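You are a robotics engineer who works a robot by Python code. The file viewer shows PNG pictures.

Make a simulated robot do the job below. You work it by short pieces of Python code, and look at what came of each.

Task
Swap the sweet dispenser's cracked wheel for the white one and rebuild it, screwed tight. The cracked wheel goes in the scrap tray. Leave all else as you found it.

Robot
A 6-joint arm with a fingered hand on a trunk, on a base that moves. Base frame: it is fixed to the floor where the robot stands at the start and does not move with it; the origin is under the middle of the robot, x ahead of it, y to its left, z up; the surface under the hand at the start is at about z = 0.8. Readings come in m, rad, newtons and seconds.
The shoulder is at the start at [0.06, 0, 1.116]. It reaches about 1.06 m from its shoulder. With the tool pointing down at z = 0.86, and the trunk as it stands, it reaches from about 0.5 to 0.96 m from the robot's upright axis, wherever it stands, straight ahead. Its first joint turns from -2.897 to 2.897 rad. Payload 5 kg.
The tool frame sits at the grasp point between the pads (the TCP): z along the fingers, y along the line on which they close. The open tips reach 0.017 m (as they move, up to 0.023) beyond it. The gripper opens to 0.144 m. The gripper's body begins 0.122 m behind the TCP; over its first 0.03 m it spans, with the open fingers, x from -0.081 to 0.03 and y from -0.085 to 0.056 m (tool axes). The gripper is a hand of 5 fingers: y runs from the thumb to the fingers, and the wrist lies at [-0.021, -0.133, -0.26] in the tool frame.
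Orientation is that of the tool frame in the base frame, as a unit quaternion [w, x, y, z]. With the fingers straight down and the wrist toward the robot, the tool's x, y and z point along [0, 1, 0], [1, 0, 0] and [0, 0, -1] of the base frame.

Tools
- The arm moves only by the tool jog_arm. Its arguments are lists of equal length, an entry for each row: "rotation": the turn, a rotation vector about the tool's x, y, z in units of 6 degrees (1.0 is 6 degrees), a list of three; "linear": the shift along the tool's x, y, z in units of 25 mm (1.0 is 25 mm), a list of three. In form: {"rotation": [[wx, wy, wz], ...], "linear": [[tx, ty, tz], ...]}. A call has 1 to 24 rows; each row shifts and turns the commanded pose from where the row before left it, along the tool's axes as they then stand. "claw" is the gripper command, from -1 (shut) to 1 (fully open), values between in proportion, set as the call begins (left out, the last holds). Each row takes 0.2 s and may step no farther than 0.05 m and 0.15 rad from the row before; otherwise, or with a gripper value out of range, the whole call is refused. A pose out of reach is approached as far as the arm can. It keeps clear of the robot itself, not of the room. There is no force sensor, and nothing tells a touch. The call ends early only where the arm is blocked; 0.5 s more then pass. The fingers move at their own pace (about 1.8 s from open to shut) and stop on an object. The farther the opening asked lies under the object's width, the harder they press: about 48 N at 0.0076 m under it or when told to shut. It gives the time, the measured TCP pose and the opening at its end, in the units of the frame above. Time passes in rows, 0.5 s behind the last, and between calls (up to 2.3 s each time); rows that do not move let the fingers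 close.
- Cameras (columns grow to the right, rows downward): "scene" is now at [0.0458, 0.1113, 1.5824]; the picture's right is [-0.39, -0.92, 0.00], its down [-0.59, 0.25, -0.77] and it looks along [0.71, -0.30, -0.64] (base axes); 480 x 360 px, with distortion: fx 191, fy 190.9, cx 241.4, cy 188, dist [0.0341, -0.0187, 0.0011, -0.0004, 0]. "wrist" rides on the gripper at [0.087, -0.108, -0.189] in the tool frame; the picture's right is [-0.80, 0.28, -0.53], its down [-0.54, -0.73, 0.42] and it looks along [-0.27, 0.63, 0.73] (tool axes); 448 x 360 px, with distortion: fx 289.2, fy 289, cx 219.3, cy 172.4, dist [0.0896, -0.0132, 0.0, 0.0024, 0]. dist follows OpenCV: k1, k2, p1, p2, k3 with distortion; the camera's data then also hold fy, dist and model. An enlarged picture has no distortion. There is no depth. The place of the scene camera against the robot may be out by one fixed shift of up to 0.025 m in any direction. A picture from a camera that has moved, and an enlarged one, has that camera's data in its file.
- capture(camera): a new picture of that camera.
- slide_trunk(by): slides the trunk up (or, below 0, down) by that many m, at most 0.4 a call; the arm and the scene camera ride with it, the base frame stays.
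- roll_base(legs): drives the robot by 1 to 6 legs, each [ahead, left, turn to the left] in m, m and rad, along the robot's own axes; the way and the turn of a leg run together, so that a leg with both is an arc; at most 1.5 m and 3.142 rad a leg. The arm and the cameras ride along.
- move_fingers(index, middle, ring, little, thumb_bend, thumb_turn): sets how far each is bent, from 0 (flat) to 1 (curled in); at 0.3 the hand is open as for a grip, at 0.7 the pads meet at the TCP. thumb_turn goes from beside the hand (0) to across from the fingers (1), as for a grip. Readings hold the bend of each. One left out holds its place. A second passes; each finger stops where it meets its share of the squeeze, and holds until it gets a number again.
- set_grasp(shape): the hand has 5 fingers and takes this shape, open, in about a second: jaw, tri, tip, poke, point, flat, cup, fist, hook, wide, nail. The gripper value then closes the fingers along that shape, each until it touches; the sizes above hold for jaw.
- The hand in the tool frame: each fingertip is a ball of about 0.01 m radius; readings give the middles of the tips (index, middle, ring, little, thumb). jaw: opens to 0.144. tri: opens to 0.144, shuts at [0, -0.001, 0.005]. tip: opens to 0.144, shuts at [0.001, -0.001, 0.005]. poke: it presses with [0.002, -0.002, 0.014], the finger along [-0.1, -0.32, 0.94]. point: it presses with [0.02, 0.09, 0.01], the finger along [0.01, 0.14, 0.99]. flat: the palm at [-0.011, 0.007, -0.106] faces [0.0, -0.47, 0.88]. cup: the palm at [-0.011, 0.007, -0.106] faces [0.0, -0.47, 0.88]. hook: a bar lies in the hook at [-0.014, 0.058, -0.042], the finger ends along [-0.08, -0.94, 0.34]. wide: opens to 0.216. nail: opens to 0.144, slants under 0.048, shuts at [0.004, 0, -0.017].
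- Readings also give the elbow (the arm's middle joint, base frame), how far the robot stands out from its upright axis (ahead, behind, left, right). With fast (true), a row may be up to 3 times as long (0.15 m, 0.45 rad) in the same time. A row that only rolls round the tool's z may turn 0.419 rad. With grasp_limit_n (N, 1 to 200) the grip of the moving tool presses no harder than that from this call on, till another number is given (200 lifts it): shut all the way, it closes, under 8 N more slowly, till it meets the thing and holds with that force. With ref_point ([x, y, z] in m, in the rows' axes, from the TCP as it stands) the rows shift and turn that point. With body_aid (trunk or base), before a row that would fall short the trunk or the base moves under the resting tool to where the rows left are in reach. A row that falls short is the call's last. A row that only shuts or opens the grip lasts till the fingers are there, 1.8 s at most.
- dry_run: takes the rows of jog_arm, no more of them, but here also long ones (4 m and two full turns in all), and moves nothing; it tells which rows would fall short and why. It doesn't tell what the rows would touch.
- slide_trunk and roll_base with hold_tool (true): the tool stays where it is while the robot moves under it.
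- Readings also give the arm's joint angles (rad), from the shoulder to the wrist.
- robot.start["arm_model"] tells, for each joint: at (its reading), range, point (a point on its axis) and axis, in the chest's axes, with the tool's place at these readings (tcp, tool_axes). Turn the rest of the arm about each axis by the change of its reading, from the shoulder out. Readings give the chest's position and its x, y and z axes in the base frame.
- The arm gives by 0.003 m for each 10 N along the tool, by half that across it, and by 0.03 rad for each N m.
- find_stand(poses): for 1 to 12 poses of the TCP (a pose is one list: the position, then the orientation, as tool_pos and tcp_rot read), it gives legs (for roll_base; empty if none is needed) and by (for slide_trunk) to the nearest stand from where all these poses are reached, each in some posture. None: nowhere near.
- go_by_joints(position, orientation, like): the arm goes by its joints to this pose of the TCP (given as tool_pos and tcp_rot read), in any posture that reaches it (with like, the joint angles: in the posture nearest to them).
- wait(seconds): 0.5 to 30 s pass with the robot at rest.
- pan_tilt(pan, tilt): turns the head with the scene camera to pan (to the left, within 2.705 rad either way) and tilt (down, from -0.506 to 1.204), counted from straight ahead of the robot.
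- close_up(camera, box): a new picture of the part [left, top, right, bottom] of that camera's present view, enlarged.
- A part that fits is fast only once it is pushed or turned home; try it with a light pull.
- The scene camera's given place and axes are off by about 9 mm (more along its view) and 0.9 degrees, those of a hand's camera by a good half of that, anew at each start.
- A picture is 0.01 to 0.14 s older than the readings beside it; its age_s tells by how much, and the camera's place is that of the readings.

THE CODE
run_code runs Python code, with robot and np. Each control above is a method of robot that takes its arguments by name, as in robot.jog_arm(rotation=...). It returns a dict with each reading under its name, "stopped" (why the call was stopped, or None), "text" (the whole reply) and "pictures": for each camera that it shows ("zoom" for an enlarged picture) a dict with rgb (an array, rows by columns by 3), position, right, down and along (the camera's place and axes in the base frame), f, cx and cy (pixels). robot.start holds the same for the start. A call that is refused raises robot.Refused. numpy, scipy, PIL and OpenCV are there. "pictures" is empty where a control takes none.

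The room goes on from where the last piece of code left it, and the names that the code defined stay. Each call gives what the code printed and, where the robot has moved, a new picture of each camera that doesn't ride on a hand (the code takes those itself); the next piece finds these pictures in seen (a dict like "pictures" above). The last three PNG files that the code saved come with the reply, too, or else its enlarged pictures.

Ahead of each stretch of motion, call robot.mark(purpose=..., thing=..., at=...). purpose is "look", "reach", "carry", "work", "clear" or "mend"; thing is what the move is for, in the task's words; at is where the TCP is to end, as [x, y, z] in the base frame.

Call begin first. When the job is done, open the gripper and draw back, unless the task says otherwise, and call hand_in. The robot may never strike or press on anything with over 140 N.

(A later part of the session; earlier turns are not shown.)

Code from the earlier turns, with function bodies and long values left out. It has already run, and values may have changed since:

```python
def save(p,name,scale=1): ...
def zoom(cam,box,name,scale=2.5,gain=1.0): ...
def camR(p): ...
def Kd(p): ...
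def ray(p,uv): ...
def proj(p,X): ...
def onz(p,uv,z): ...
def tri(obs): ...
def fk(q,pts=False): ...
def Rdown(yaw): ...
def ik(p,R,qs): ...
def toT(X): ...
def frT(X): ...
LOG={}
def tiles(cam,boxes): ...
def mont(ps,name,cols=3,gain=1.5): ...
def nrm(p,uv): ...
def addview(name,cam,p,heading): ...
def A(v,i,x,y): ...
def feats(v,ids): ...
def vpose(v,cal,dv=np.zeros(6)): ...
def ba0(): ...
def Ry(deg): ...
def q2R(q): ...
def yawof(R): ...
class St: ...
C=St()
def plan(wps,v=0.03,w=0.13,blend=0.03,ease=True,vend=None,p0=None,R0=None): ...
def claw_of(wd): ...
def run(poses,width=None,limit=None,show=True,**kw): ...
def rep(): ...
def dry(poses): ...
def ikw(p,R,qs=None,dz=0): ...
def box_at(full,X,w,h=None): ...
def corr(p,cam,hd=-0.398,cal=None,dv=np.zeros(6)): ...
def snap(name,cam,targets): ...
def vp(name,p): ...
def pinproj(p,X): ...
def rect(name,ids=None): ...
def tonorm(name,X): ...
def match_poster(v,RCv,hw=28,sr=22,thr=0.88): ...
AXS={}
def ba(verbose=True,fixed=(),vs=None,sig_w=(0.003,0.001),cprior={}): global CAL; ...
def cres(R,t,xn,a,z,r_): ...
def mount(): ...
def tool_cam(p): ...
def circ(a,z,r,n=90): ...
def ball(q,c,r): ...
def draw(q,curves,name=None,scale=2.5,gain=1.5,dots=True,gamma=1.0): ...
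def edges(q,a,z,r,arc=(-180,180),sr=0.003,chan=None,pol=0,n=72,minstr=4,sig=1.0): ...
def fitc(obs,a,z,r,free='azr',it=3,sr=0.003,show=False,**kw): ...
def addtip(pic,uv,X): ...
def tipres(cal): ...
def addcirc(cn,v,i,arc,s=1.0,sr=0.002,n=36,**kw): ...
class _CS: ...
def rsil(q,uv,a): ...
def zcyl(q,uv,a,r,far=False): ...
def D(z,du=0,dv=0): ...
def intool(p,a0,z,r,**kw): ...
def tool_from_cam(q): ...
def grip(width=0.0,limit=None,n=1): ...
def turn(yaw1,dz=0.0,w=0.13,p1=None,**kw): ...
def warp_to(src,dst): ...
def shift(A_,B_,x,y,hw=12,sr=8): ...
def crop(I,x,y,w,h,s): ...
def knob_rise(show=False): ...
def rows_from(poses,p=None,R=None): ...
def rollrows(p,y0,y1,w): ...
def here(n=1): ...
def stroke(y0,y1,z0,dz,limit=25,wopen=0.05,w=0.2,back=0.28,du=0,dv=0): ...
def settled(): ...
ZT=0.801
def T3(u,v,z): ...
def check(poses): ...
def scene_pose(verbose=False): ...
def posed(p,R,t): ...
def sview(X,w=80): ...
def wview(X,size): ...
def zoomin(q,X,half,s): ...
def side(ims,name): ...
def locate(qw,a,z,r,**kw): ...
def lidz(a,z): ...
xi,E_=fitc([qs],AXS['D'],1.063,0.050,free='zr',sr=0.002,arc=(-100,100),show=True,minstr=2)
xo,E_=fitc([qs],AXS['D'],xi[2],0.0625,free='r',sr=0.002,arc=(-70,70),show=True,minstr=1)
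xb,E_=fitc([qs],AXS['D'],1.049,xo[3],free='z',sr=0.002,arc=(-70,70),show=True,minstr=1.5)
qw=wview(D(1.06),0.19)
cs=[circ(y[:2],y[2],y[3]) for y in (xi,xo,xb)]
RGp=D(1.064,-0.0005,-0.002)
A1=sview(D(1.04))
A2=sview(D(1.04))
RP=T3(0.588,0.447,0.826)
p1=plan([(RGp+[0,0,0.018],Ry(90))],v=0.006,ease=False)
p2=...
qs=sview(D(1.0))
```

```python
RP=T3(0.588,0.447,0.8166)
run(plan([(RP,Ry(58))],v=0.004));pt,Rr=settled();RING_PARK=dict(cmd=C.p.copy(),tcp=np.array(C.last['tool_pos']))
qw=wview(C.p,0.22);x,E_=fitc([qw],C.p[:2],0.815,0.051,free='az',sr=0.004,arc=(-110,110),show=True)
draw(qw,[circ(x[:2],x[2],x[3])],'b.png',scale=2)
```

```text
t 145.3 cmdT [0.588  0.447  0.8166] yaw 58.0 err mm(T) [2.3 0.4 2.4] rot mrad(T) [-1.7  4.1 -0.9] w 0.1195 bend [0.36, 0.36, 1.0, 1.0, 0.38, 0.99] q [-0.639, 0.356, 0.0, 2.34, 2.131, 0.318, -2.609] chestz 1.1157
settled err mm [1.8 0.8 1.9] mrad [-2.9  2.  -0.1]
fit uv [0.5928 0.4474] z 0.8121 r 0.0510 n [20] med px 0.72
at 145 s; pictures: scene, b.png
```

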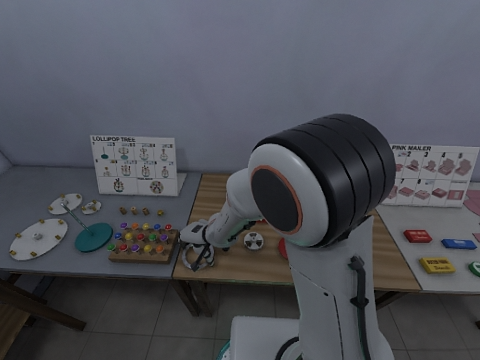

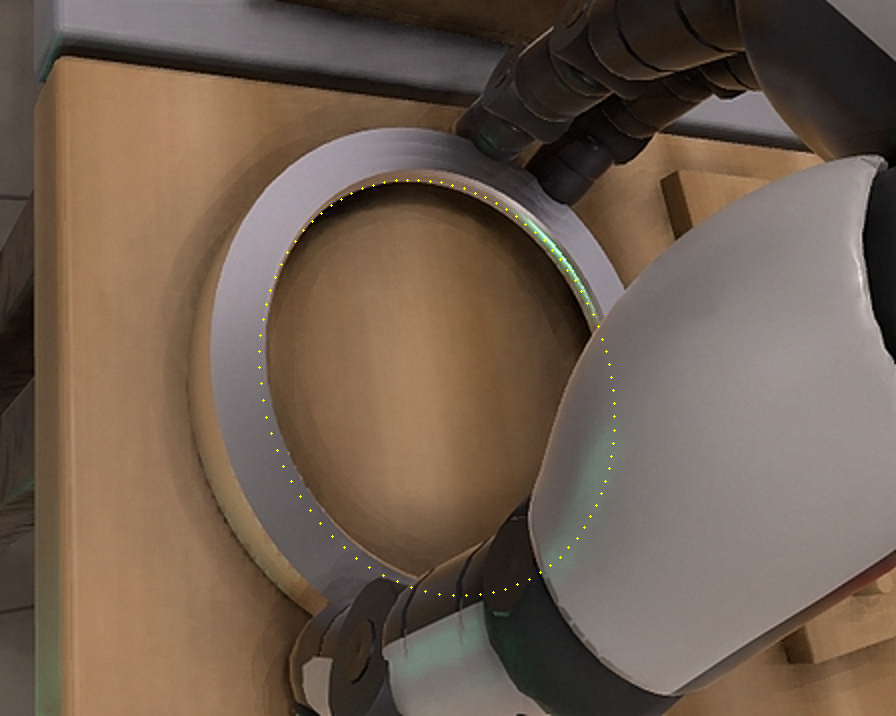

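```python
robot.mark(purpose='clear',thing='top ring',at=list(RP+[0,0,0.06]))
grip(0.144)
robot.mark(purpose='reach',thing='globe',at=list(D(1.052)))
ps=plan([(RP+[0,0,0.07],Ry(58)),(T3(0.62,0.42,1.05),Ry(63)),(T3(0.77,0.29,1.16),Ry(80)),(D(1.15),Ry(90)),(D(1.09),Ry(90))],v=0.042,blend=0.04);check(ps)
run(ps);pt,Rr=settled();scene_pose(True)
qs=sview(D(1.0));LOG['a_globe']=qs;qw=wview(D(1.05),0.19)
xg,E_=fitc([qs],AXS['D'],1.058,0.058,free='azr',sr=0.002,arc=(60,300),show=True,minstr=1.5)
cs=[circ(xg[:2],xg[2],xg[3])]
draw(qs,cs,'a.png');draw(qw,cs,'b.png',scale=2)
draw(sview(RP),[],'c.png',scale=1.5)
```

```text
t 147.1 cmdT [0.588  0.447  0.8166] yaw 58.0 err mm(T) [2.2 0.3 2.6] rot mrad(T) [-1.7  4.1 -0.9] w 0.1425 bend [0.31, 0.3, 0.95, 0.96, 0.3, 0.97] q [-0.639, 0.356, 0.0, 2.34, 2.131, 0.318, -2.609] chestz 1.1158
rows 18 ik err 0.0000 lo [-0.64 -0.07  0.    0.95  0.02  0.26 -2.48] hi [ 0.07  0.66  0.    2.35  2.02  1.92 -1.22]
t 151.9 cmdT [0.8779 0.1903 1.09  ] yaw 90.0 err mm(T) [0.2 0.9 1. ] rot mrad(T) [ 1.2  4.3 -6. ] w 0.1425 bend [0.31, 0.3, 0.95, 0.96, 0.3, 0.97] q [0.068, 0.667, 0.0, 1.044, 0.079, 1.812, -2.269] chestz 1.1152
settled err mm [ 1.1  0.1 -0.2] mrad [-0.3  7.1 -4.4]
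scene drift mrad [0.09 0.32 0.14] n 23 rms px 0.39 [0.312  0.152  1.5709]
fit uv [1030.9594 -109.7279] z -791.6128 r 92.1792 n [43] med px 0.11
at 152 s; pictures: scene, a.png, b.png, c.png
```

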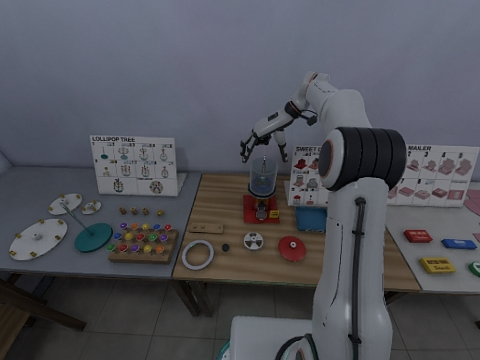

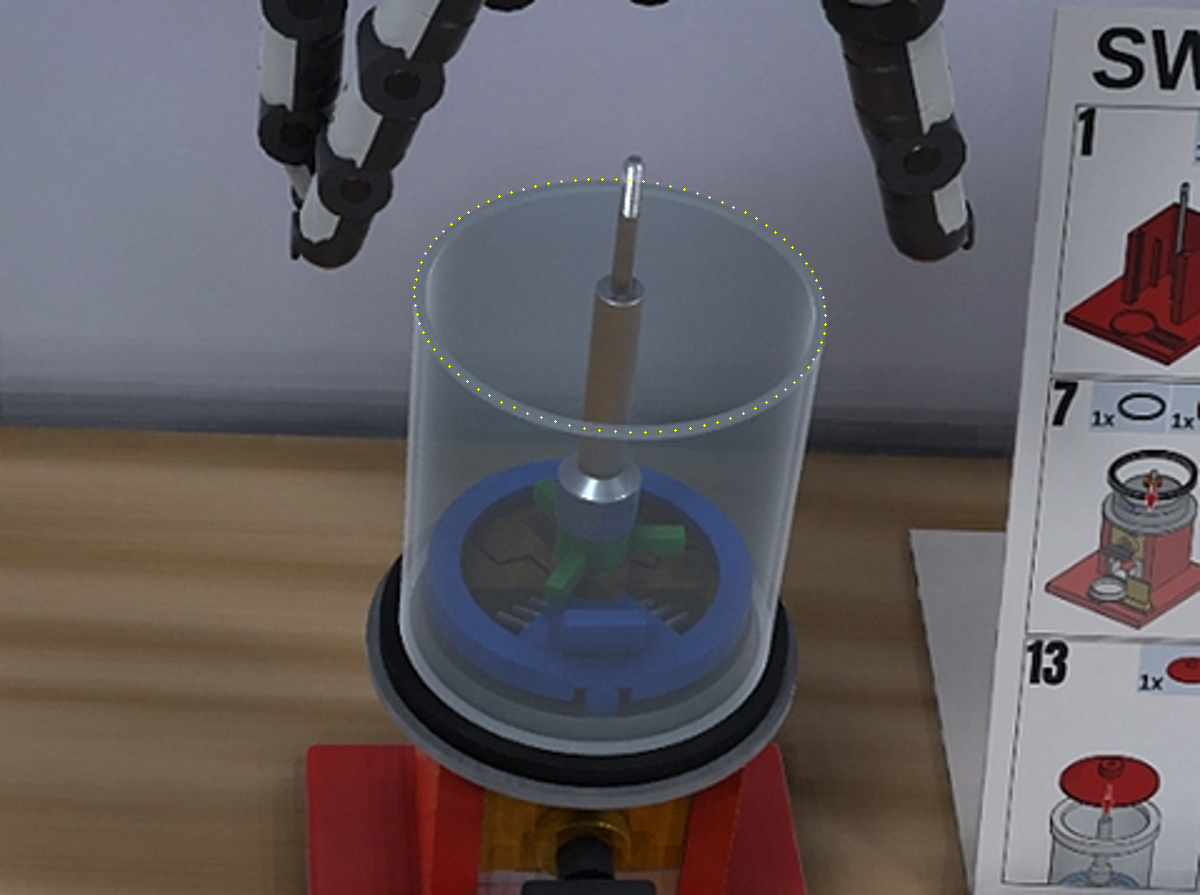

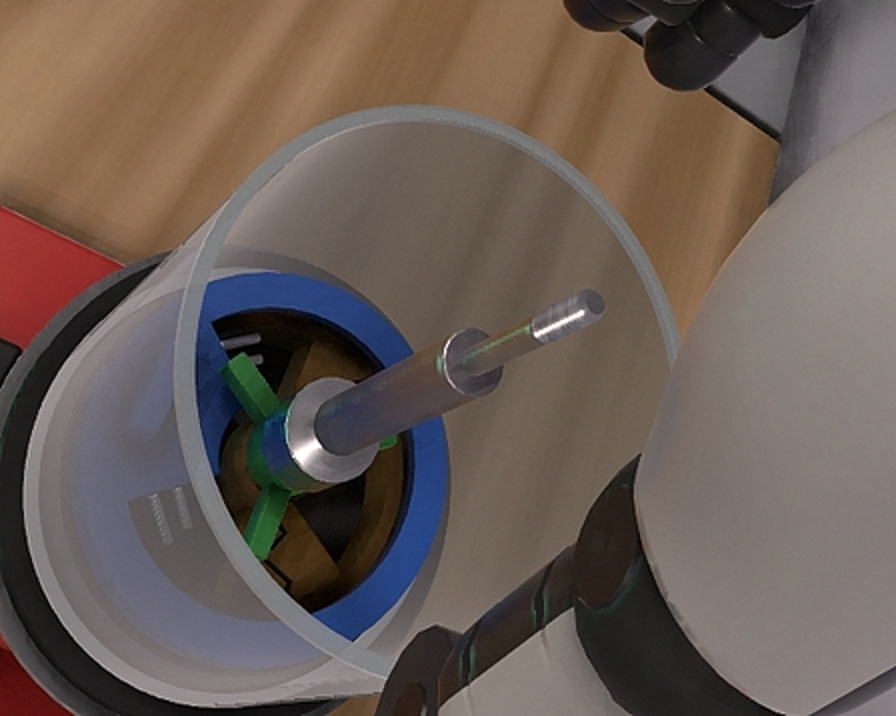

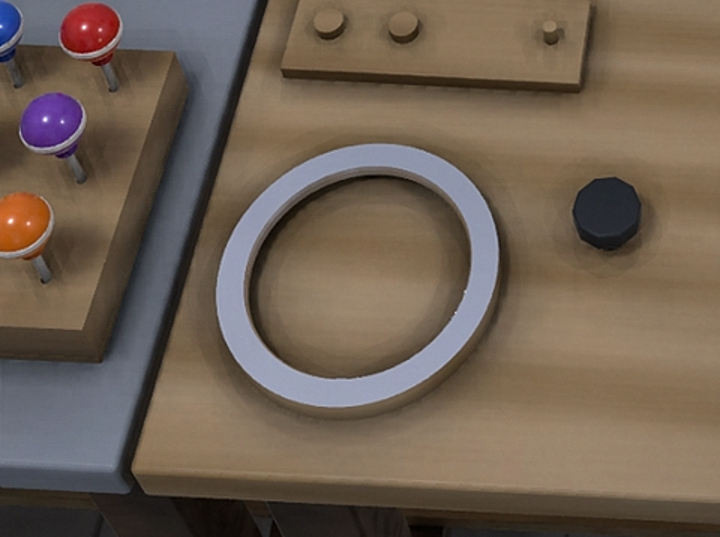

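```python
xg,E_=fitc([qs],AXS['D'],1.058,0.058,free='ar',sr=0.0015,arc=(80,280),show=True,minstr=1.5)
xg2,E_=fitc([qw],AXS['D'],1.058,0.058,free='az',sr=0.0015,arc=(80,280),show=True,minstr=1.5)
xgb,E_=fitc([qs],AXS['D'],0.9305,0.058,free='a',sr=0.0015,arc=(-85,85),show=True,minstr=1.5)
GG=D(1.051,0,-0.001)
GP=T3(0.865,0.44,ZT+0.1215+0.012)
p1=plan([(GG+[0,0,0.03],Ry(90))],v=0.007,ease=False,p0=GG,R0=Ry(90))
p2=plan([(GG+[0,0,0.205],Ry(58)),(T3(0.868,0.44,1.256),Ry(58)),(GP,Ry(66))],v=0.032,blend=0.012,p0=p1[-1][0],R0=Ry(90))
check(p1+p2)
for p,R in (p1+p2)[::3]: print(toT(p),round(yawof(R)),ikw(p,R))
```

```text
fit uv [0.878  0.1894] z 1.0580 r 0.0582 n [37] med px 0.08
fit uv [0.8785 0.1892] z 1.0565 r 0.0580 n [25] med px 0.07
fit uv [0.8788 0.1893] z 0.9305 r 0.0580 n [34] med px 0.12
rows 30 ik err 0.0000 lo [-0.35  0.42  0.    0.84 -0.03  0.82 -2.29] hi [ 0.08  0.67  0.    1.43  0.52  1.78 -1.11]
[0.8779 0.1893 1.057 ] 90 (array([ 0.0705,  0.6704,  0.    ,  1.1181,  0.122 ,  1.7267, -2.2858]), np.float64(1.1144051015414412e-08))
[0.8779 0.1893 1.075 ] 90 (array([ 0.0705,  0.6637,  0.    ,  1.0849,  0.1001,  1.7694, -2.2806]), np.float64(9.9323339948152e-11))
[0.8779 0.1893 1.1283] 81 (array([ 0.0752,  0.5821,  0.    ,  1.0844,  0.1148,  1.7395, -2.1011]), np.float64(3.9215625458148743e-14))
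[0.8779 0.1893 1.2229] 64 (array([ 0.0704,  0.4609,  0.    ,  1.0371,  0.0927,  1.6799, -1.7244]), np.float64(9.233417898362207e-15))
[0.8755 0.2507 1.256 ] 58 (array([-0.0417,  0.4235,  0.    ,  1.0097,  0.0596,  1.5981, -1.4686]), np.float64(1.0297038542376286e-11))
[0.8718 0.3453 1.256 ] 58 (array([-0.2027,  0.4552,  0.    ,  0.9634,  0.0294,  1.5156, -1.284 ]), np.float64(3.378538306935038e-11))
[0.8681 0.4369 1.2531] 58 (array([-0.351 ,  0.5446,  0.    ,  0.8353, -0.0306,  1.4816, -1.1148]), np.float64(8.606811998138234e-11))
[0.8671 0.44   1.1616] 60 (array([-0.3502,  0.5026,  0.    ,  1.1248,  0.1285,  1.2232, -1.1784]), np.float64(8.513539007480253e-13))
[0.8662 0.44   1.067 ] 63 (array([-0.3449,  0.5357,  0.    ,  1.3052,  0.2861,  1.0245, -1.2919]), np.float64(9.455505053276939e-13))
[0.8654 0.44   0.9723] 65 (array([-0.34  ,  0.6242,  0.    ,  1.4047,  0.4522,  0.8714, -1.4453]), np.float64(2.417677481994548e-13))
at 152 s; pictures: none, as the robot has not moved
```

```python
GG=D(1.051,-0.0003,-0.0015)
run(plan([(GG,Ry(90))],v=0.014),show=False,width=0.136)
A0=sview(D(1.0))
grip(0.0,25);print(np.array(C.last['fingertips'])[[0,1,4]])
robot.mark(purpose='carry',thing='globe',at=list(GP-[0,0,0.012]))
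run(plan([(GG+[0,0,0.008],Ry(90))],v=0.003));print(np.array(C.last['fingertips'])[[0,1,4]]);settled()
A2=sview(D(1.0))
side([draw(zoomin(A0,D(1.0),160,1),[],scale=2.4),draw(zoomin(A2,D(1.0),160,1),[],scale=2.4)],'a.png')
```

```text
t 155.0 cmdT [0.8776 0.1888 1.051 ] yaw 90.0 err mm(T) [-0.2 -0.2  2.4] rot mrad(T) [-0.8  3.9 -3.6] w 0.1102 bend [0.38, 0.4, 0.99, 1.0, 0.43, 0.98] q [0.072, 0.674, 0.0, 1.124, 0.126, 1.719, -2.281] chestz 1.1152
[[ 0.0122  0.0653  0.0088]
 [-0.0119  0.0649  0.0053]
 [ 0.0022 -0.0573  0.0047]]
t 156.3 cmdT [0.8776 0.1888 1.059 ] yaw 90.0 err mm(T) [0.6 0.6 1.1] rot mrad(T) [ 1.2  4.3 -6. ] w 0.1087 bend [0.38, 0.4, 1.0, 1.0, 0.43, 0.99] q [0.072, 0.674, 0.0, 1.107, 0.117, 1.737, -2.279] chestz 1.1151
[[ 0.0118  0.0635  0.0071]
 [-0.0119  0.0649  0.0053]
 [ 0.0022 -0.0573  0.0047]]
settled err mm [ 0.7  0.6 -0.2] mrad [ 0.3  5.  -4.5]
at 156 s; pictures: scene, a.png
```

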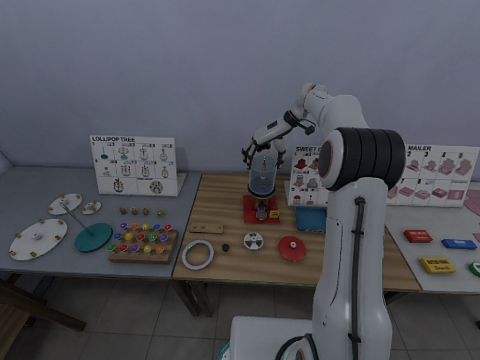

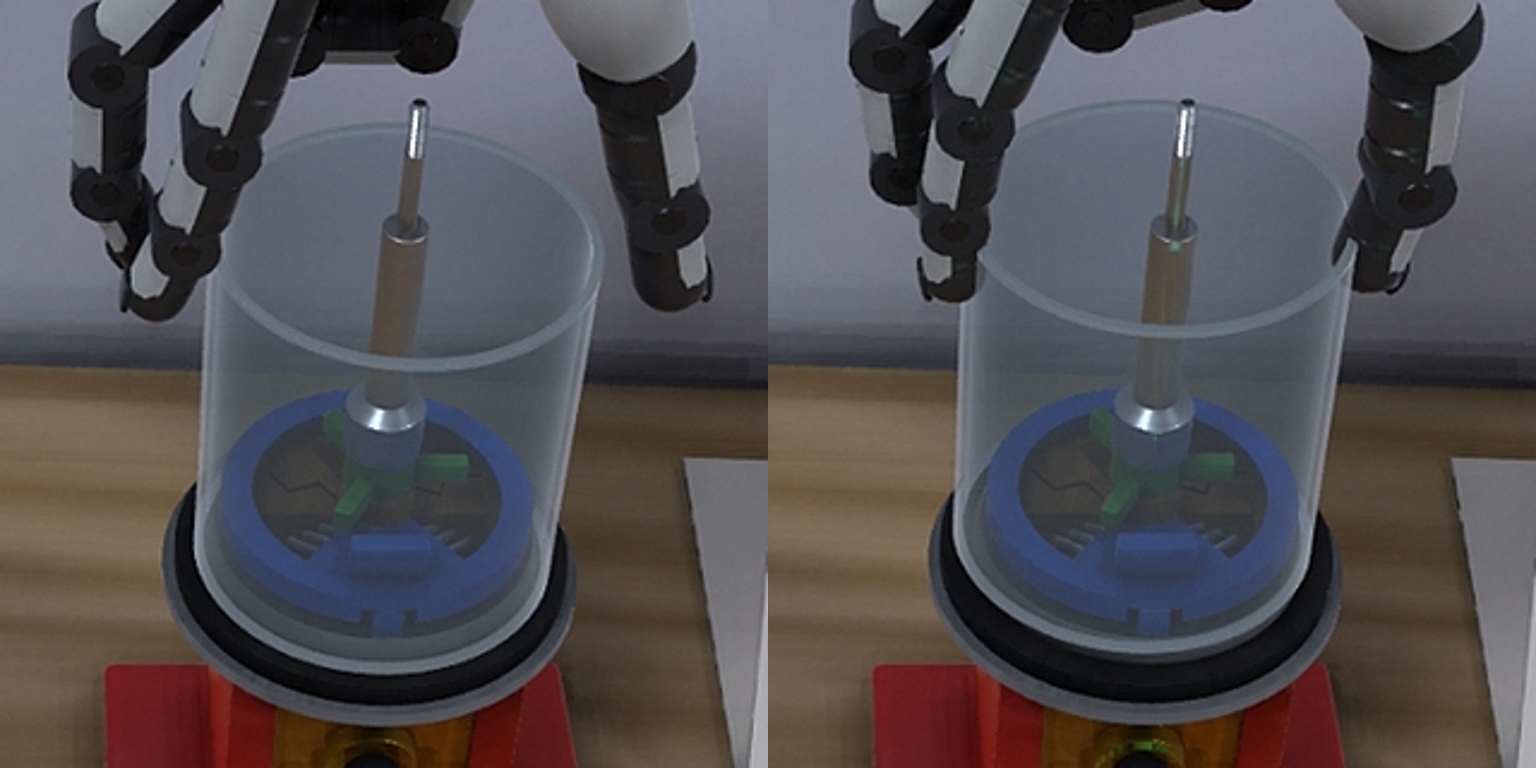

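```python
r=robot.wait(seconds=0.5);C.last=r;rep();ft=np.array(r['fingertips']);print(ft[[0,1,4]])
qs=sview(D(1.05));qw=wview(D(1.06),0.19)
xg,E_=fitc([qs],AXS['D'],1.0655,0.0582,free='a',sr=0.0015,arc=(80,280),show=True,minstr=1.5)
xg2,E_=fitc([qw],AXS['D'],1.0655,0.0582,free='az',sr=0.002,arc=(80,280),show=True,minstr=1.5)
pt,Rr=tool_from_cam(qw);print('rim centre in tool',Rr.T@(xg2[:3]-pt))
tips=np.array(r['tool_pos'])+ft@C.R.T
draw(zoomin(qs,D(1.06),130,1),[circ(xg[:2],xg[2],xg[3])]+[ball(qs,t_,0.01) for t_ in tips[[0,1,4]]],'a.png',scale=4.5,gamma=0.8)
qw=wview(tips[4]+[0,0,0.005],0.07);draw(qw,[circ(xg2[:2],xg2[2],0.0582,300),ball(qw,pt+Rr@ft[4],0.01)],'b.png',scale=2,gamma=0.8)
```

```text
t 156.8 cmdT [0.8776 0.1888 1.059 ] yaw 90.0 err mm(T) [0.6 0.6 0.9] rot mrad(T) [ 1.2  4.3 -6. ] w 0.1087 bend [0.38, 0.4, 1.0, 1.0, 0.43, 0.99] q [0.072, 0.674, 0.0, 1.108, 0.117, 1.737, -2.279] chestz 1.1151
[[ 0.0118  0.0635  0.0071]
 [-0.0119  0.0649  0.0053]
 [ 0.0022 -0.0573  0.0047]]
fit uv [0.8793 0.1932] z 1.0655 r 0.0582 n [26] med px 0.16
fit uv [0.883  0.1977] z 1.0589 r 0.0582 n [17] med px 0.09
rim centre in tool [-0.0047  0.0084 -0.0003]
at 157 s; pictures: scene, a.png, b.png
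```

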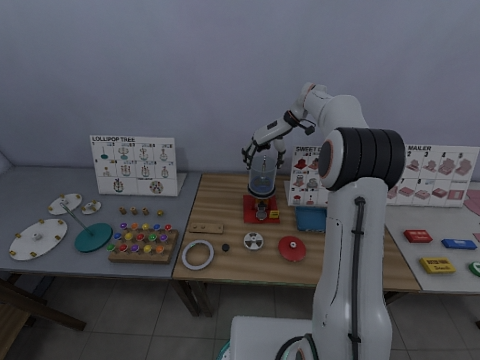

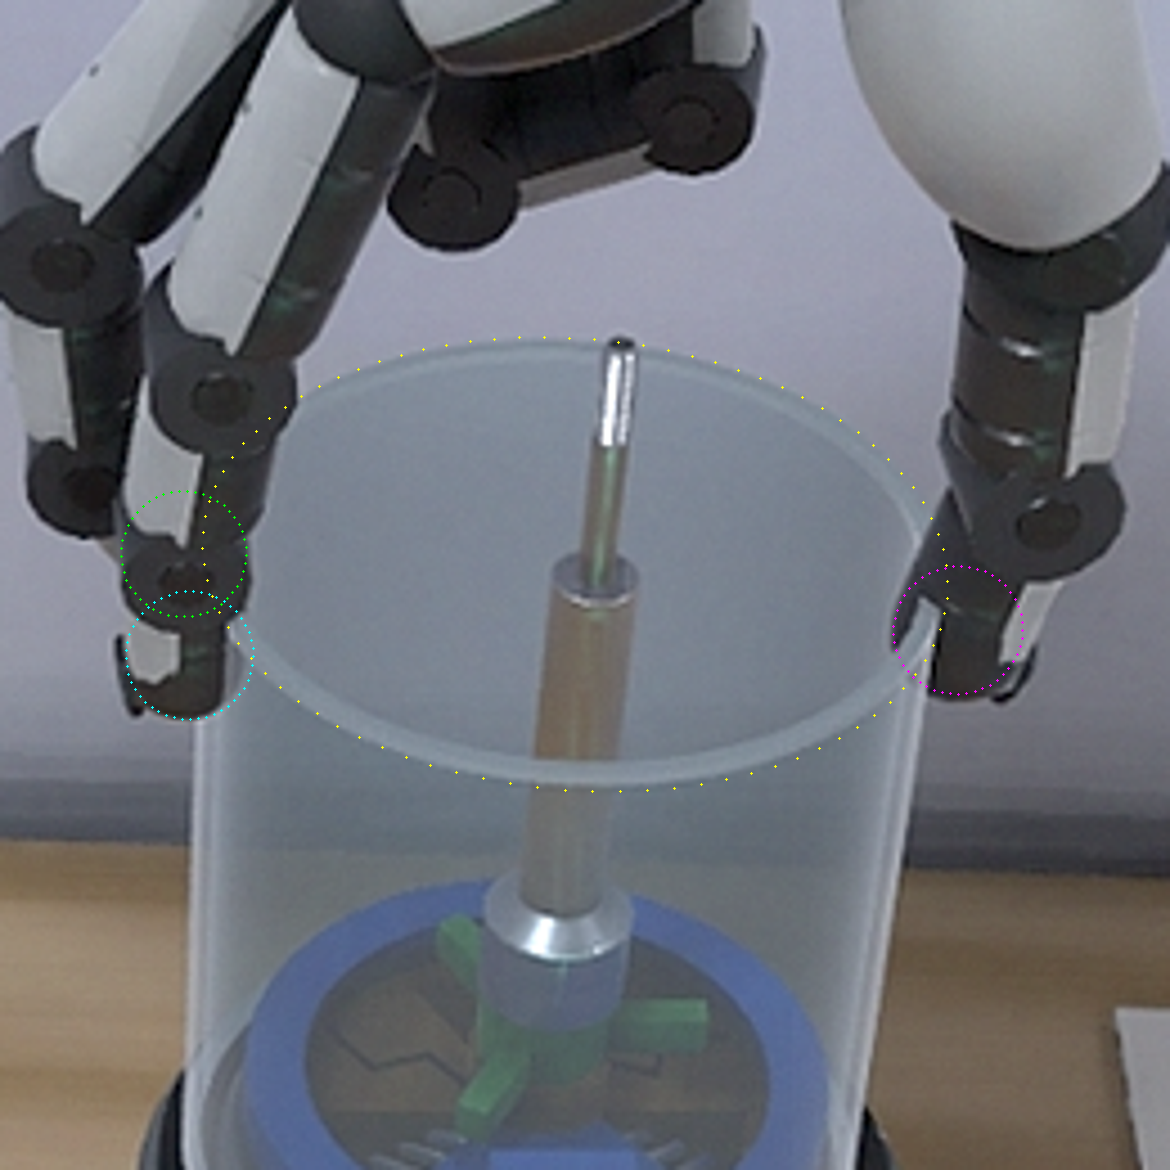

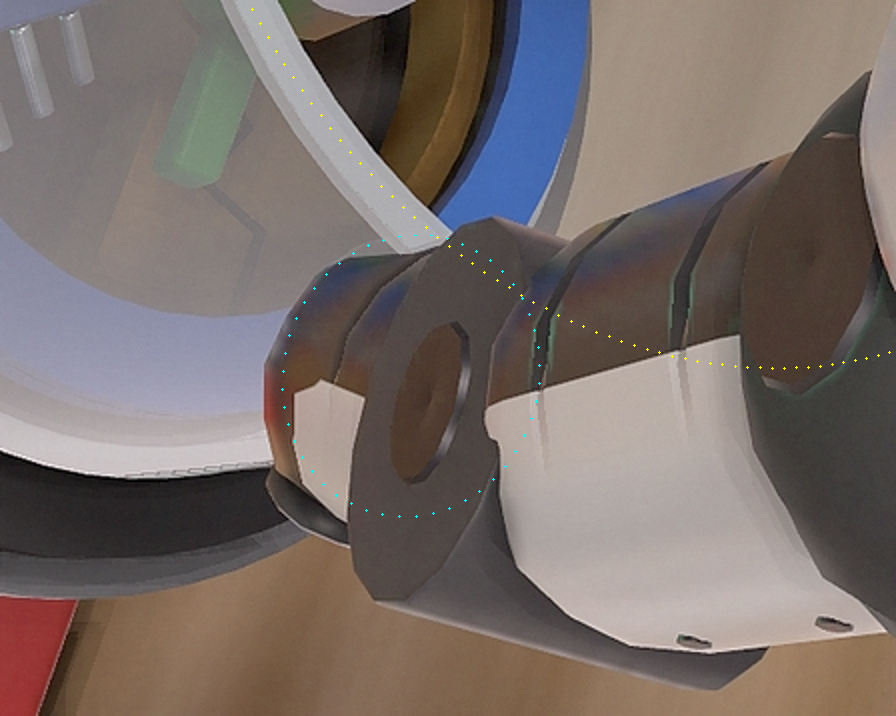

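```python
p1=plan([(GG+[0,0,0.036],Ry(90))],v=0.007,ease=False)
p2=plan([(GG+[0,0,0.205],Ry(62)),(T3(0.868,0.44,1.256),Ry(60)),(GP+[0,0,0.008],Ry(75))],v=0.032,blend=0.012,p0=p1[-1][0],R0=Ry(90))
check(p1+p2);run(p1);qs=sview(D(1.03));I1=draw(qs,[],scale=1.6)
ft=np.array(C.last['fingertips']);print(ft[[0,1,4]])
xg,E_=fitc([qs],AXS['D'],1.0935,0.0582,free='a',sr=0.004,arc=(80,280),show=True,minstr=1.5)
xgb,E_=fitc([qs],AXS['D'],0.966,0.0582,free='a',sr=0.004,arc=(-85,85),show=True,minstr=1.5)
draw(qs,[circ(xg[:2],xg[2],xg[3]),circ(xgb[:2],xgb[2],xgb[3])],'a.png')
```

```text
rows 29 ik err 0.0000 lo [-0.35  0.45  0.    0.81 -0.02  0.99 -2.28] hi [ 0.08  0.71  0.    1.33  0.47  1.8  -1.16]
t 158.1 cmdT [0.8776 0.1888 1.087 ] yaw 90.0 err mm(T) [1.  0.5 0.3] rot mrad(T) [ 1.2  4.3 -6. ] w 0.1087 bend [0.38, 0.4, 1.0, 1.0, 0.43, 0.99] q [0.072, 0.663, 0.0, 1.054, 0.082, 1.805, -2.272] chestz 1.1151
[[ 0.0118  0.0635  0.0071]
 [-0.0119  0.0649  0.0053]
 [ 0.0022 -0.0573  0.0047]]
fit uv [0.8794 0.1926] z 1.0935 r 0.0582 n [29] med px 0.17
fit uv [0.8808 0.1922] z 0.9660 r 0.0582 n [34] med px 0.31
at 158 s; pictures: scene, a.png
```

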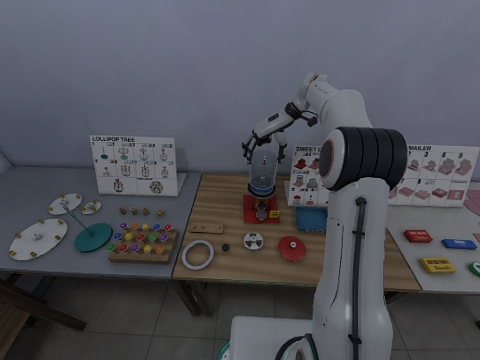

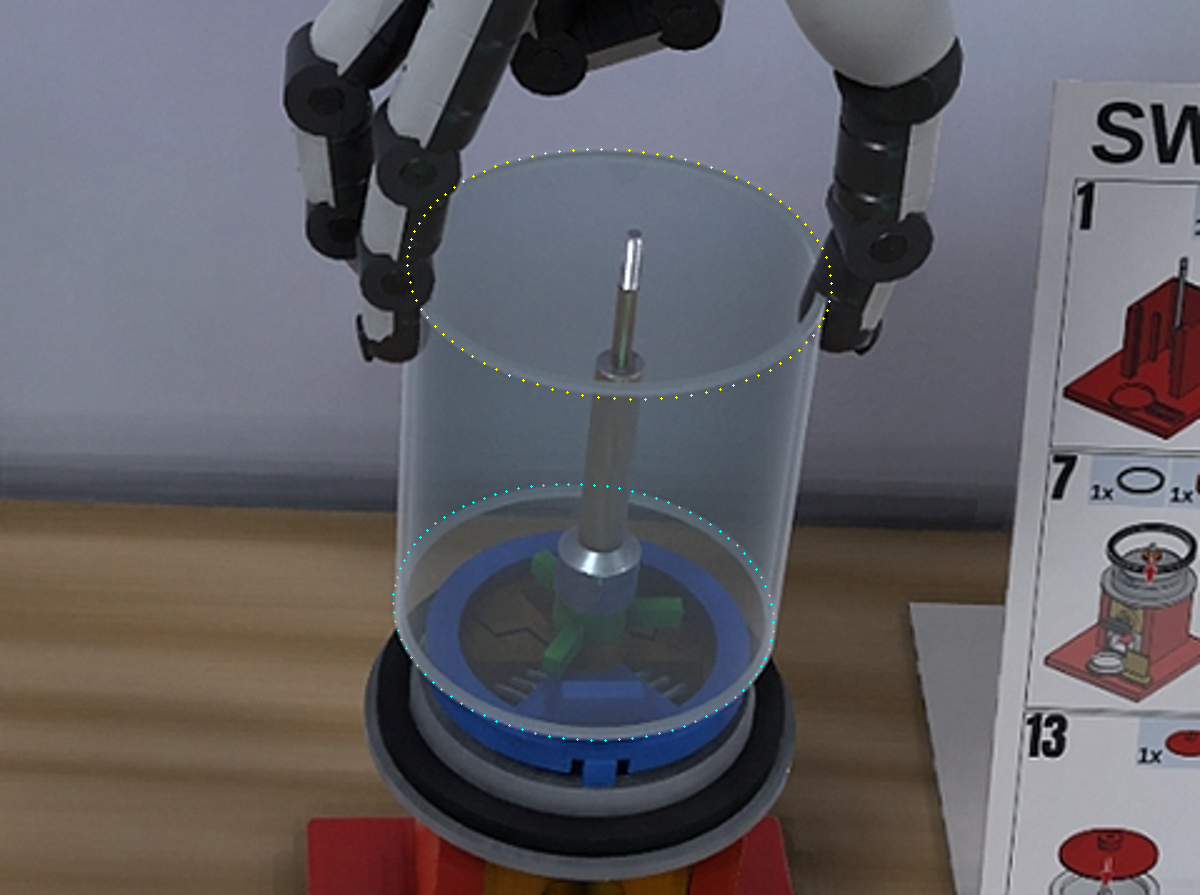

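```python
run(p2);pt,Rr=settled();scene_pose(True);print(np.array(C.last['fingertips'])[[0,1,4]])
qs=sview(C.p-[0,0,0.05]);qw=wview(C.p-[0,0,0.04],0.26)
a0=(C.p+C.R@np.array([-0.002,0.0035,0]))[:2]
xg,E_=fitc([qs],a0,C.p[2]+0.0065,0.0582,free='a',sr=0.004,arc=(-180,180),show=True,minstr=1.5)
xgb,E_=fitc([qs],a0,C.p[2]-0.121,0.0582,free='a',sr=0.004,arc=(-85,85),show=True,minstr=1.5)
cs=[circ(xg[:2],xg[2],xg[3]),circ(xgb[:2],xgb[2],xgb[3])]
draw(qs,cs,'a.png',scale=2);draw(qw,cs,'b.png',scale=2)
```

```text
t 164.1 cmdT [0.865  0.44   0.9425] yaw 75.0 err mm(T) [0.3 0.3 0.8] rot mrad(T) [-4.  -0.3 -1.6] w 0.1094 bend [0.38, 0.39, 1.0, 1.0, 0.43, 0.99] q [-0.323, 0.714, 0.0, 1.332, 0.466, 0.986, -1.67] chestz 1.1168
settled err mm [ 0.2  1.8 -1. ] mrad [-3.3  0.3 -3.2]
scene drift mrad [-0.38 -0.15  0.27] n 20 rms px 0.38 [0.3124 0.1532 1.5708]
[[ 0.0115  0.0648  0.0083]
 [-0.0119  0.0649  0.0053]
 [ 0.0022 -0.0573  0.0047]]
fit uv [0.8701 0.4398] z 0.9490 r 0.0582 n [46] med px 0.83
fit uv [0.8679 0.4449] z 0.8215 r 0.0582 n [34] med px 0.21
at 164 s; pictures: scene, a.png, b.png
```

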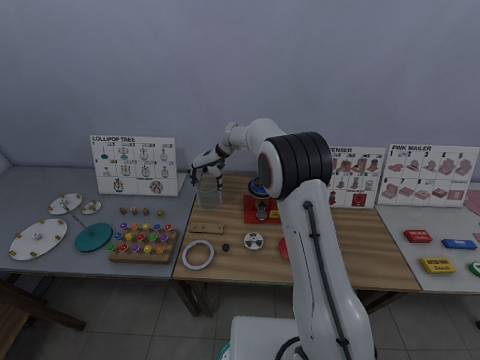

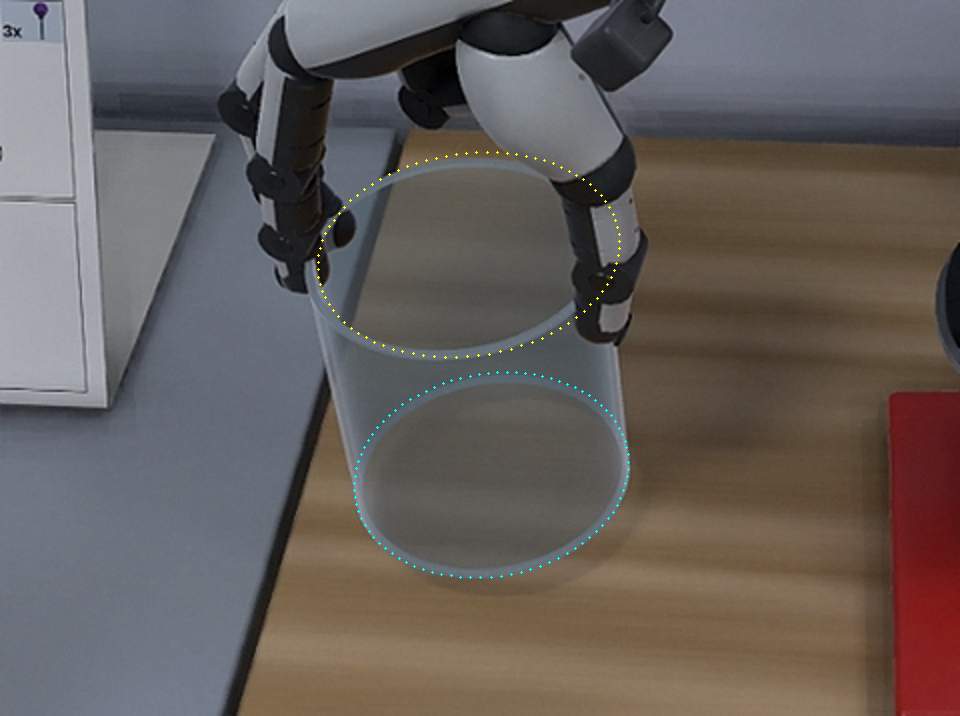

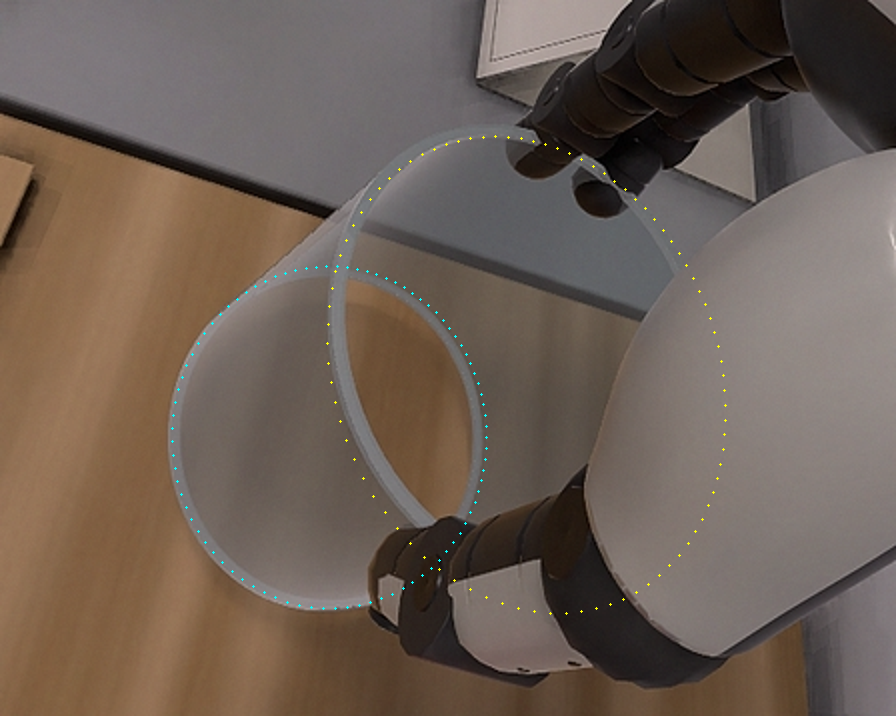

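```python
GP=T3(0.865,0.44,0.9212)
run(plan([(GP,Ry(75))],v=0.006));pt,Rr=settled();GLOBE_PARK=dict(cmd=C.p.copy(),tcp=np.array(C.last['tool_pos']))
qs=sview(C.p-[0,0,0.05])
xgb,E_=fitc([qs],xgb[:2],0.801,0.0582,free='a',sr=0.003,arc=(-85,85),show=True,minstr=1.5)
```

```text
t 165.3 cmdT [0.865  0.44   0.9212] yaw 75.0 err mm(T) [-0.1  0.2  0.3] rot mrad(T) [-2.  -0.1 -1.6] w 0.1094 bend [0.38, 0.4, 1.0, 1.0, 0.43, 0.99] q [-0.323, 0.74, 0.0, 1.342, 0.499, 0.955, -1.696] chestz 1.1168
settled err mm [0.5 1.6 1.6] mrad [-3.3  1.4 -3.5]
fit uv [0.8688 0.4445] z 0.8010 r 0.0582 n [34] med px 0.17
at 165 s; pictures: scene, 320_zoom.png
```

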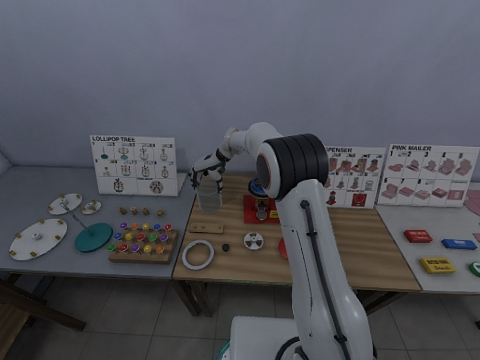

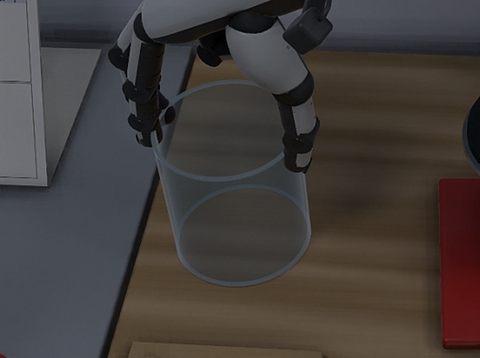

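```python
robot.mark(purpose='clear',thing='globe',at=list(GP+[0,0,0.06]))
grip(0.144)
robot.mark(purpose='reach',thing='rod',at=list(D(1.05)))
ps=plan([(GP+[0,0,0.07],Ry(75)),(T3(0.868,0.40,1.13),Ry(78)),(T3(0.875,0.27,1.16),Ry(86)),(D(1.15),Ry(90)),(D(1.125),Ry(90))],v=0.04,blend=0.03);check(ps)
run(ps[:3],show=False);run(ps[3:],width=0.04);pt,Rr=settled();scene_pose(True)
qs=sview(D(1.01));qw=wview(D(0.96),0.16);LOG['a_rod']=dict(qs=qs,qw=qw,qw2=wview(D(1.05),0.14))
draw(qs,[],'a.png');draw(qw,[],'b.png',gamma=0.75)
qg=sview(GP-[0,0,0.06]);xgb,E_=fitc([qg],xgb[:2],0.801,0.0582,free='a',sr=0.003,arc=(-85,85),show=True,minstr=1.5)
```

```text
t 170.5 cmdT [0.865  0.44   0.9212] yaw 75.0 err mm(T) [0.2 0.6 0.9] rot mrad(T) [-2.  -0.1 -3.5] w 0.1372 bend [0.3, 0.3, 0.95, 0.96, 0.33, 0.97] q [-0.323, 0.74, 0.0, 1.344, 0.501, 0.953, -1.696] chestz 1.1168
rows 13 ik err 0.0000 lo [-0.32  0.58  0.    0.92  0.02  0.98 -2.27] hi [ 0.07  0.72  0.    1.34  0.48  1.94 -1.63]
t 175.4 cmdT [0.8779 0.1903 1.125 ] yaw 90.0 err mm(T) [0.8 0.6 0.9] rot mrad(T) [ 0.  0. -6.] w 0.0389 bend [0.59, 0.59, 0.95, 0.96, 0.59, 1.0] q [0.07, 0.661, 0.0, 0.965, 0.033, 1.902, -2.264] chestz 1.1156
settled err mm [0.3 0.2 0.5] mrad [ 0.2  2.6 -4.9]
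scene drift mrad [0.07 0.22 0.03] n 24 rms px 0.39 [0.312  0.1521 1.5709]
fit uv [0.8689 0.4442] z 0.8010 r 0.0582 n [34] med px 0.13
at 175 s; pictures: scene, a.png, b.png
```

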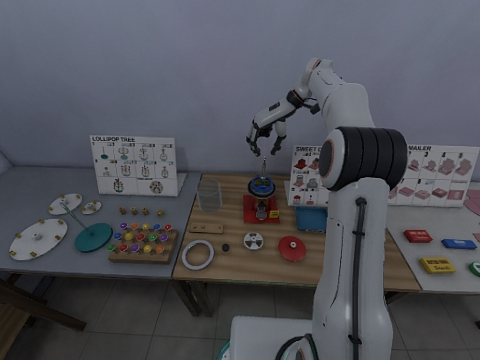

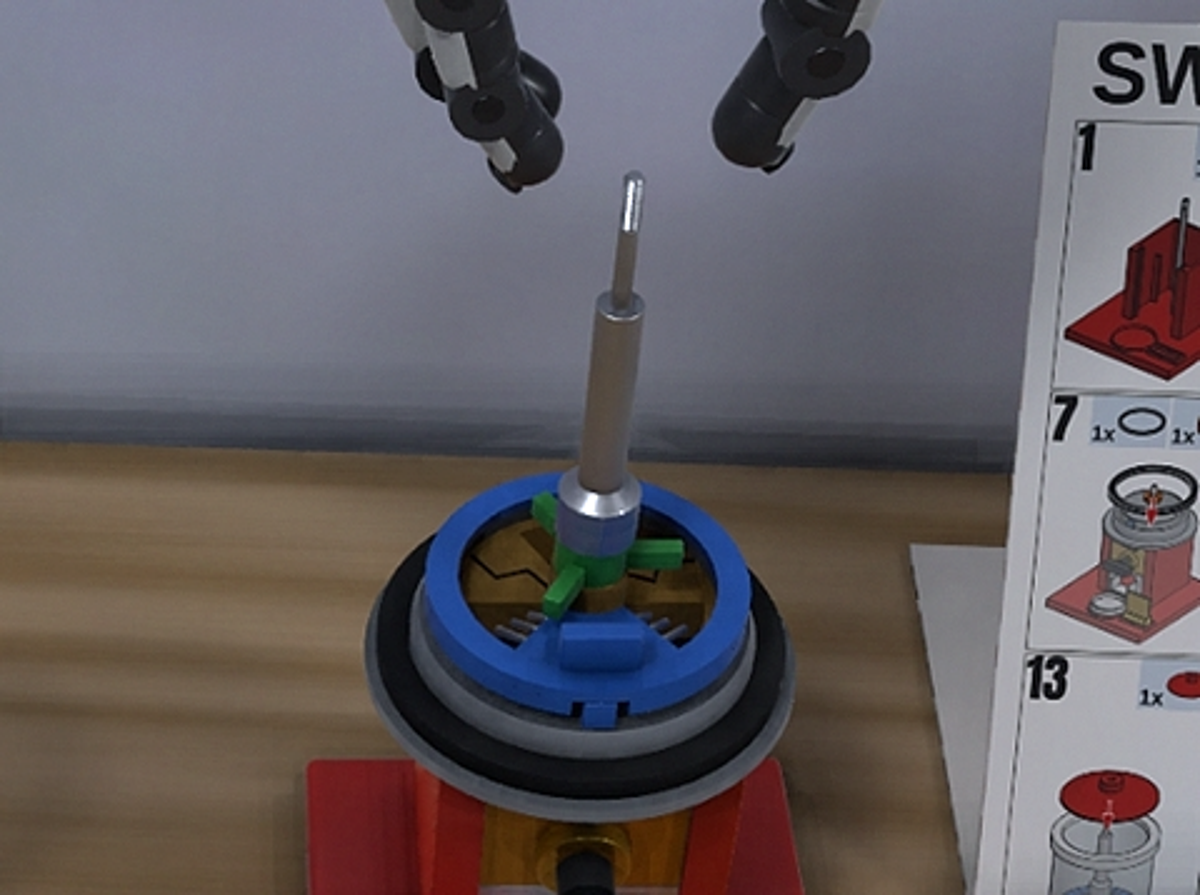

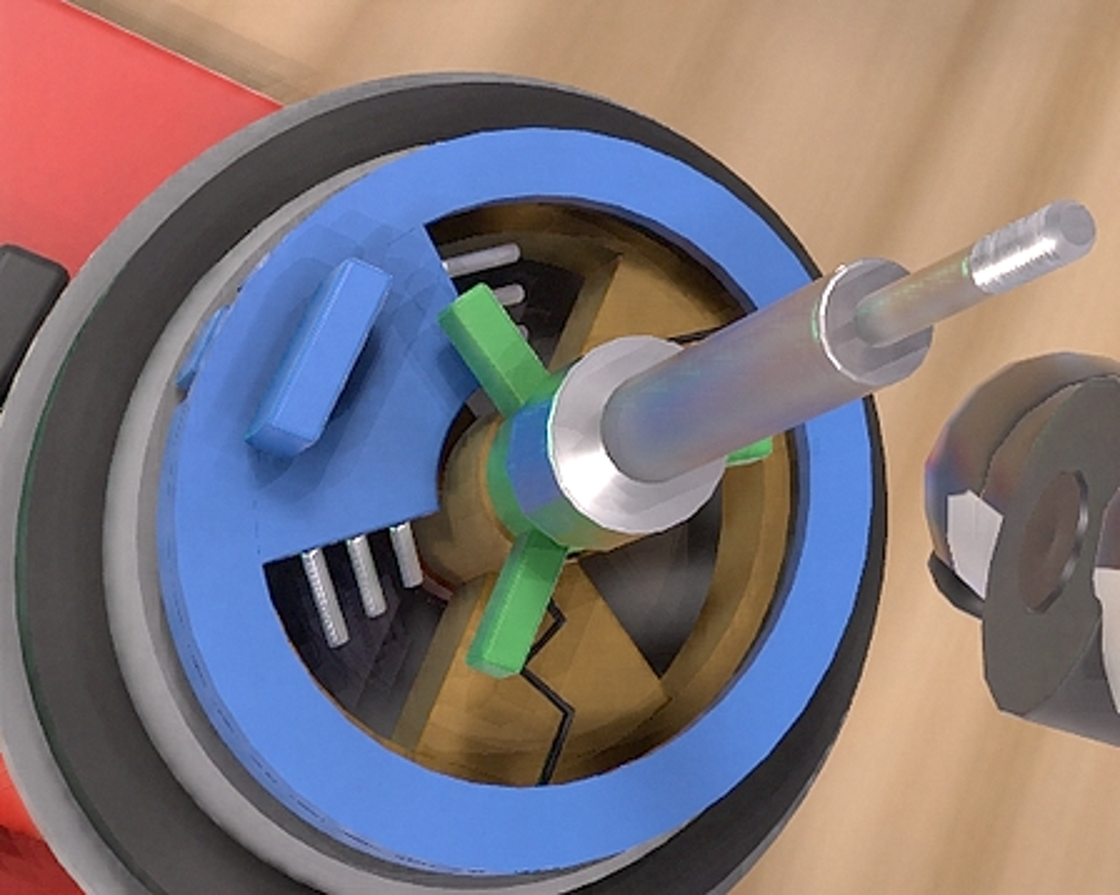

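```python
BLUE=(-1,0,1)
xb,E_=fitc([qs],AXS['D'],0.951,0.05,free='zr',sr=0.002,arc=(95,265),chan=BLUE,pol=-1,show=True)
xb,E_=fitc([qs],AXS['D'],xb[2],xb[3],free='a',sr=0.001,arc=(95,265),chan=BLUE,pol=-1,show=True)
xi,E_=fitc([qs],xb[:2],xb[2],0.040,free='ar',sr=0.002,arc=(55,305),chan=BLUE,pol=1,show=True)
xw,E_=fitc([qw],xi[:2],xi[2],xi[3],free='az',sr=0.002,arc=(-20,230),chan=BLUE,pol=1,show=True)
sh=xi[:3]-xw[:3];print('wrist shift',toT(sh));qw=posed(qw,camR(qw),qw['position']+sh)
P2=lambda a,b_:tri([(qs,np.array(a)/2.5),(qw,np.array(b_)/2.5)])
for n,(a_,b_) in dict(stud=((633,177),(1075,222)),shoulder=((620,306),(877,322)),hFL=((560,641),(349,262)),hBL=((562,624),(387,277)),hBR=((644,625),(313,441)),hFR=((644,642),(262,425)),armF=((553,600),(464,296)),armR=((683,546),(497,669)),secL=((519,650),(424,224)),secR=((679,654),(264,565))).items():
    X,e=P2(a_,b_);print(n,np.round(toT(X-D(0)),4),round(e[0]*1e3,1))
for n,(l,r_,ns) in {'shank':((590,390),(636,392),[]),'socket':((556,520),(639,520),[(598,518),(596,556)]),'ag':((555,560),(626,562),[(598,588)]),'spigot':((409,620),(755,630),[(585,731),(585,757)])}.items():
    rl,zl=rsil(qs,np.array(l)/2.5,AXS['D']);rr,zr=rsil(qs,np.array(r_)/2.5,AXS['D']);r0=(abs(rl)+abs(rr))/2
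    print(n,'r %.4f off %.4f'%(r0,(rl+rr)/2),['%.4f'%zcyl(qs,np.array(u)/2.5,AXS['D'],r0) for u in ns])
LOG['a_rod']['qw']=qw
draw(zoomin(qs,D(0.955),95,1),[],'a.png',scale=6,gamma=0.8)
```

```text
fit uv [0.8779 0.1903] z 0.9561 r 0.0500 n [31] med px 0.07
fit uv [0.8779 0.1903] z 0.9561 r 0.0500 n [31] med px 0.08
fit uv [0.8779 0.1904] z 0.9561 r 0.0398 n [43] med px 0.09
fit uv [0.8784 0.1891] z 0.9563 r 0.0398 n [42] med px 0.11
wrist shift [-0.0004  0.0012 -0.0003]
stud [-0.0006 -0.0004  1.1054] 0.2
shoulder [-0.0001 -0.0007  1.0612] 0.3
hFL [-0.0403  0.0099  0.9671] 0.2
hBL [-0.0353  0.0095  0.9694] 0.0
hBR [-0.0338 -0.0141  0.9693] 0.8
hFR [-0.0402 -0.0144  0.9681] 0.3
armF [-0.0248  0.012   0.9693] 0.1
armR [ 0.0017 -0.0282  0.9689] 0.2
secL [-0.0326  0.022   0.9561] 0.9
secR [-0.0292 -0.0264  0.9532] 0.8
shank r 0.0066 off 0.0017 []
socket r 0.0124 off 0.0013 ['0.9915', '0.9762']
ag r 0.0108 off 0.0006 ['0.9613']
spigot r 0.0536 off -0.0004 ['0.9431', '0.9319']
at 175 s; pictures: a.png
```

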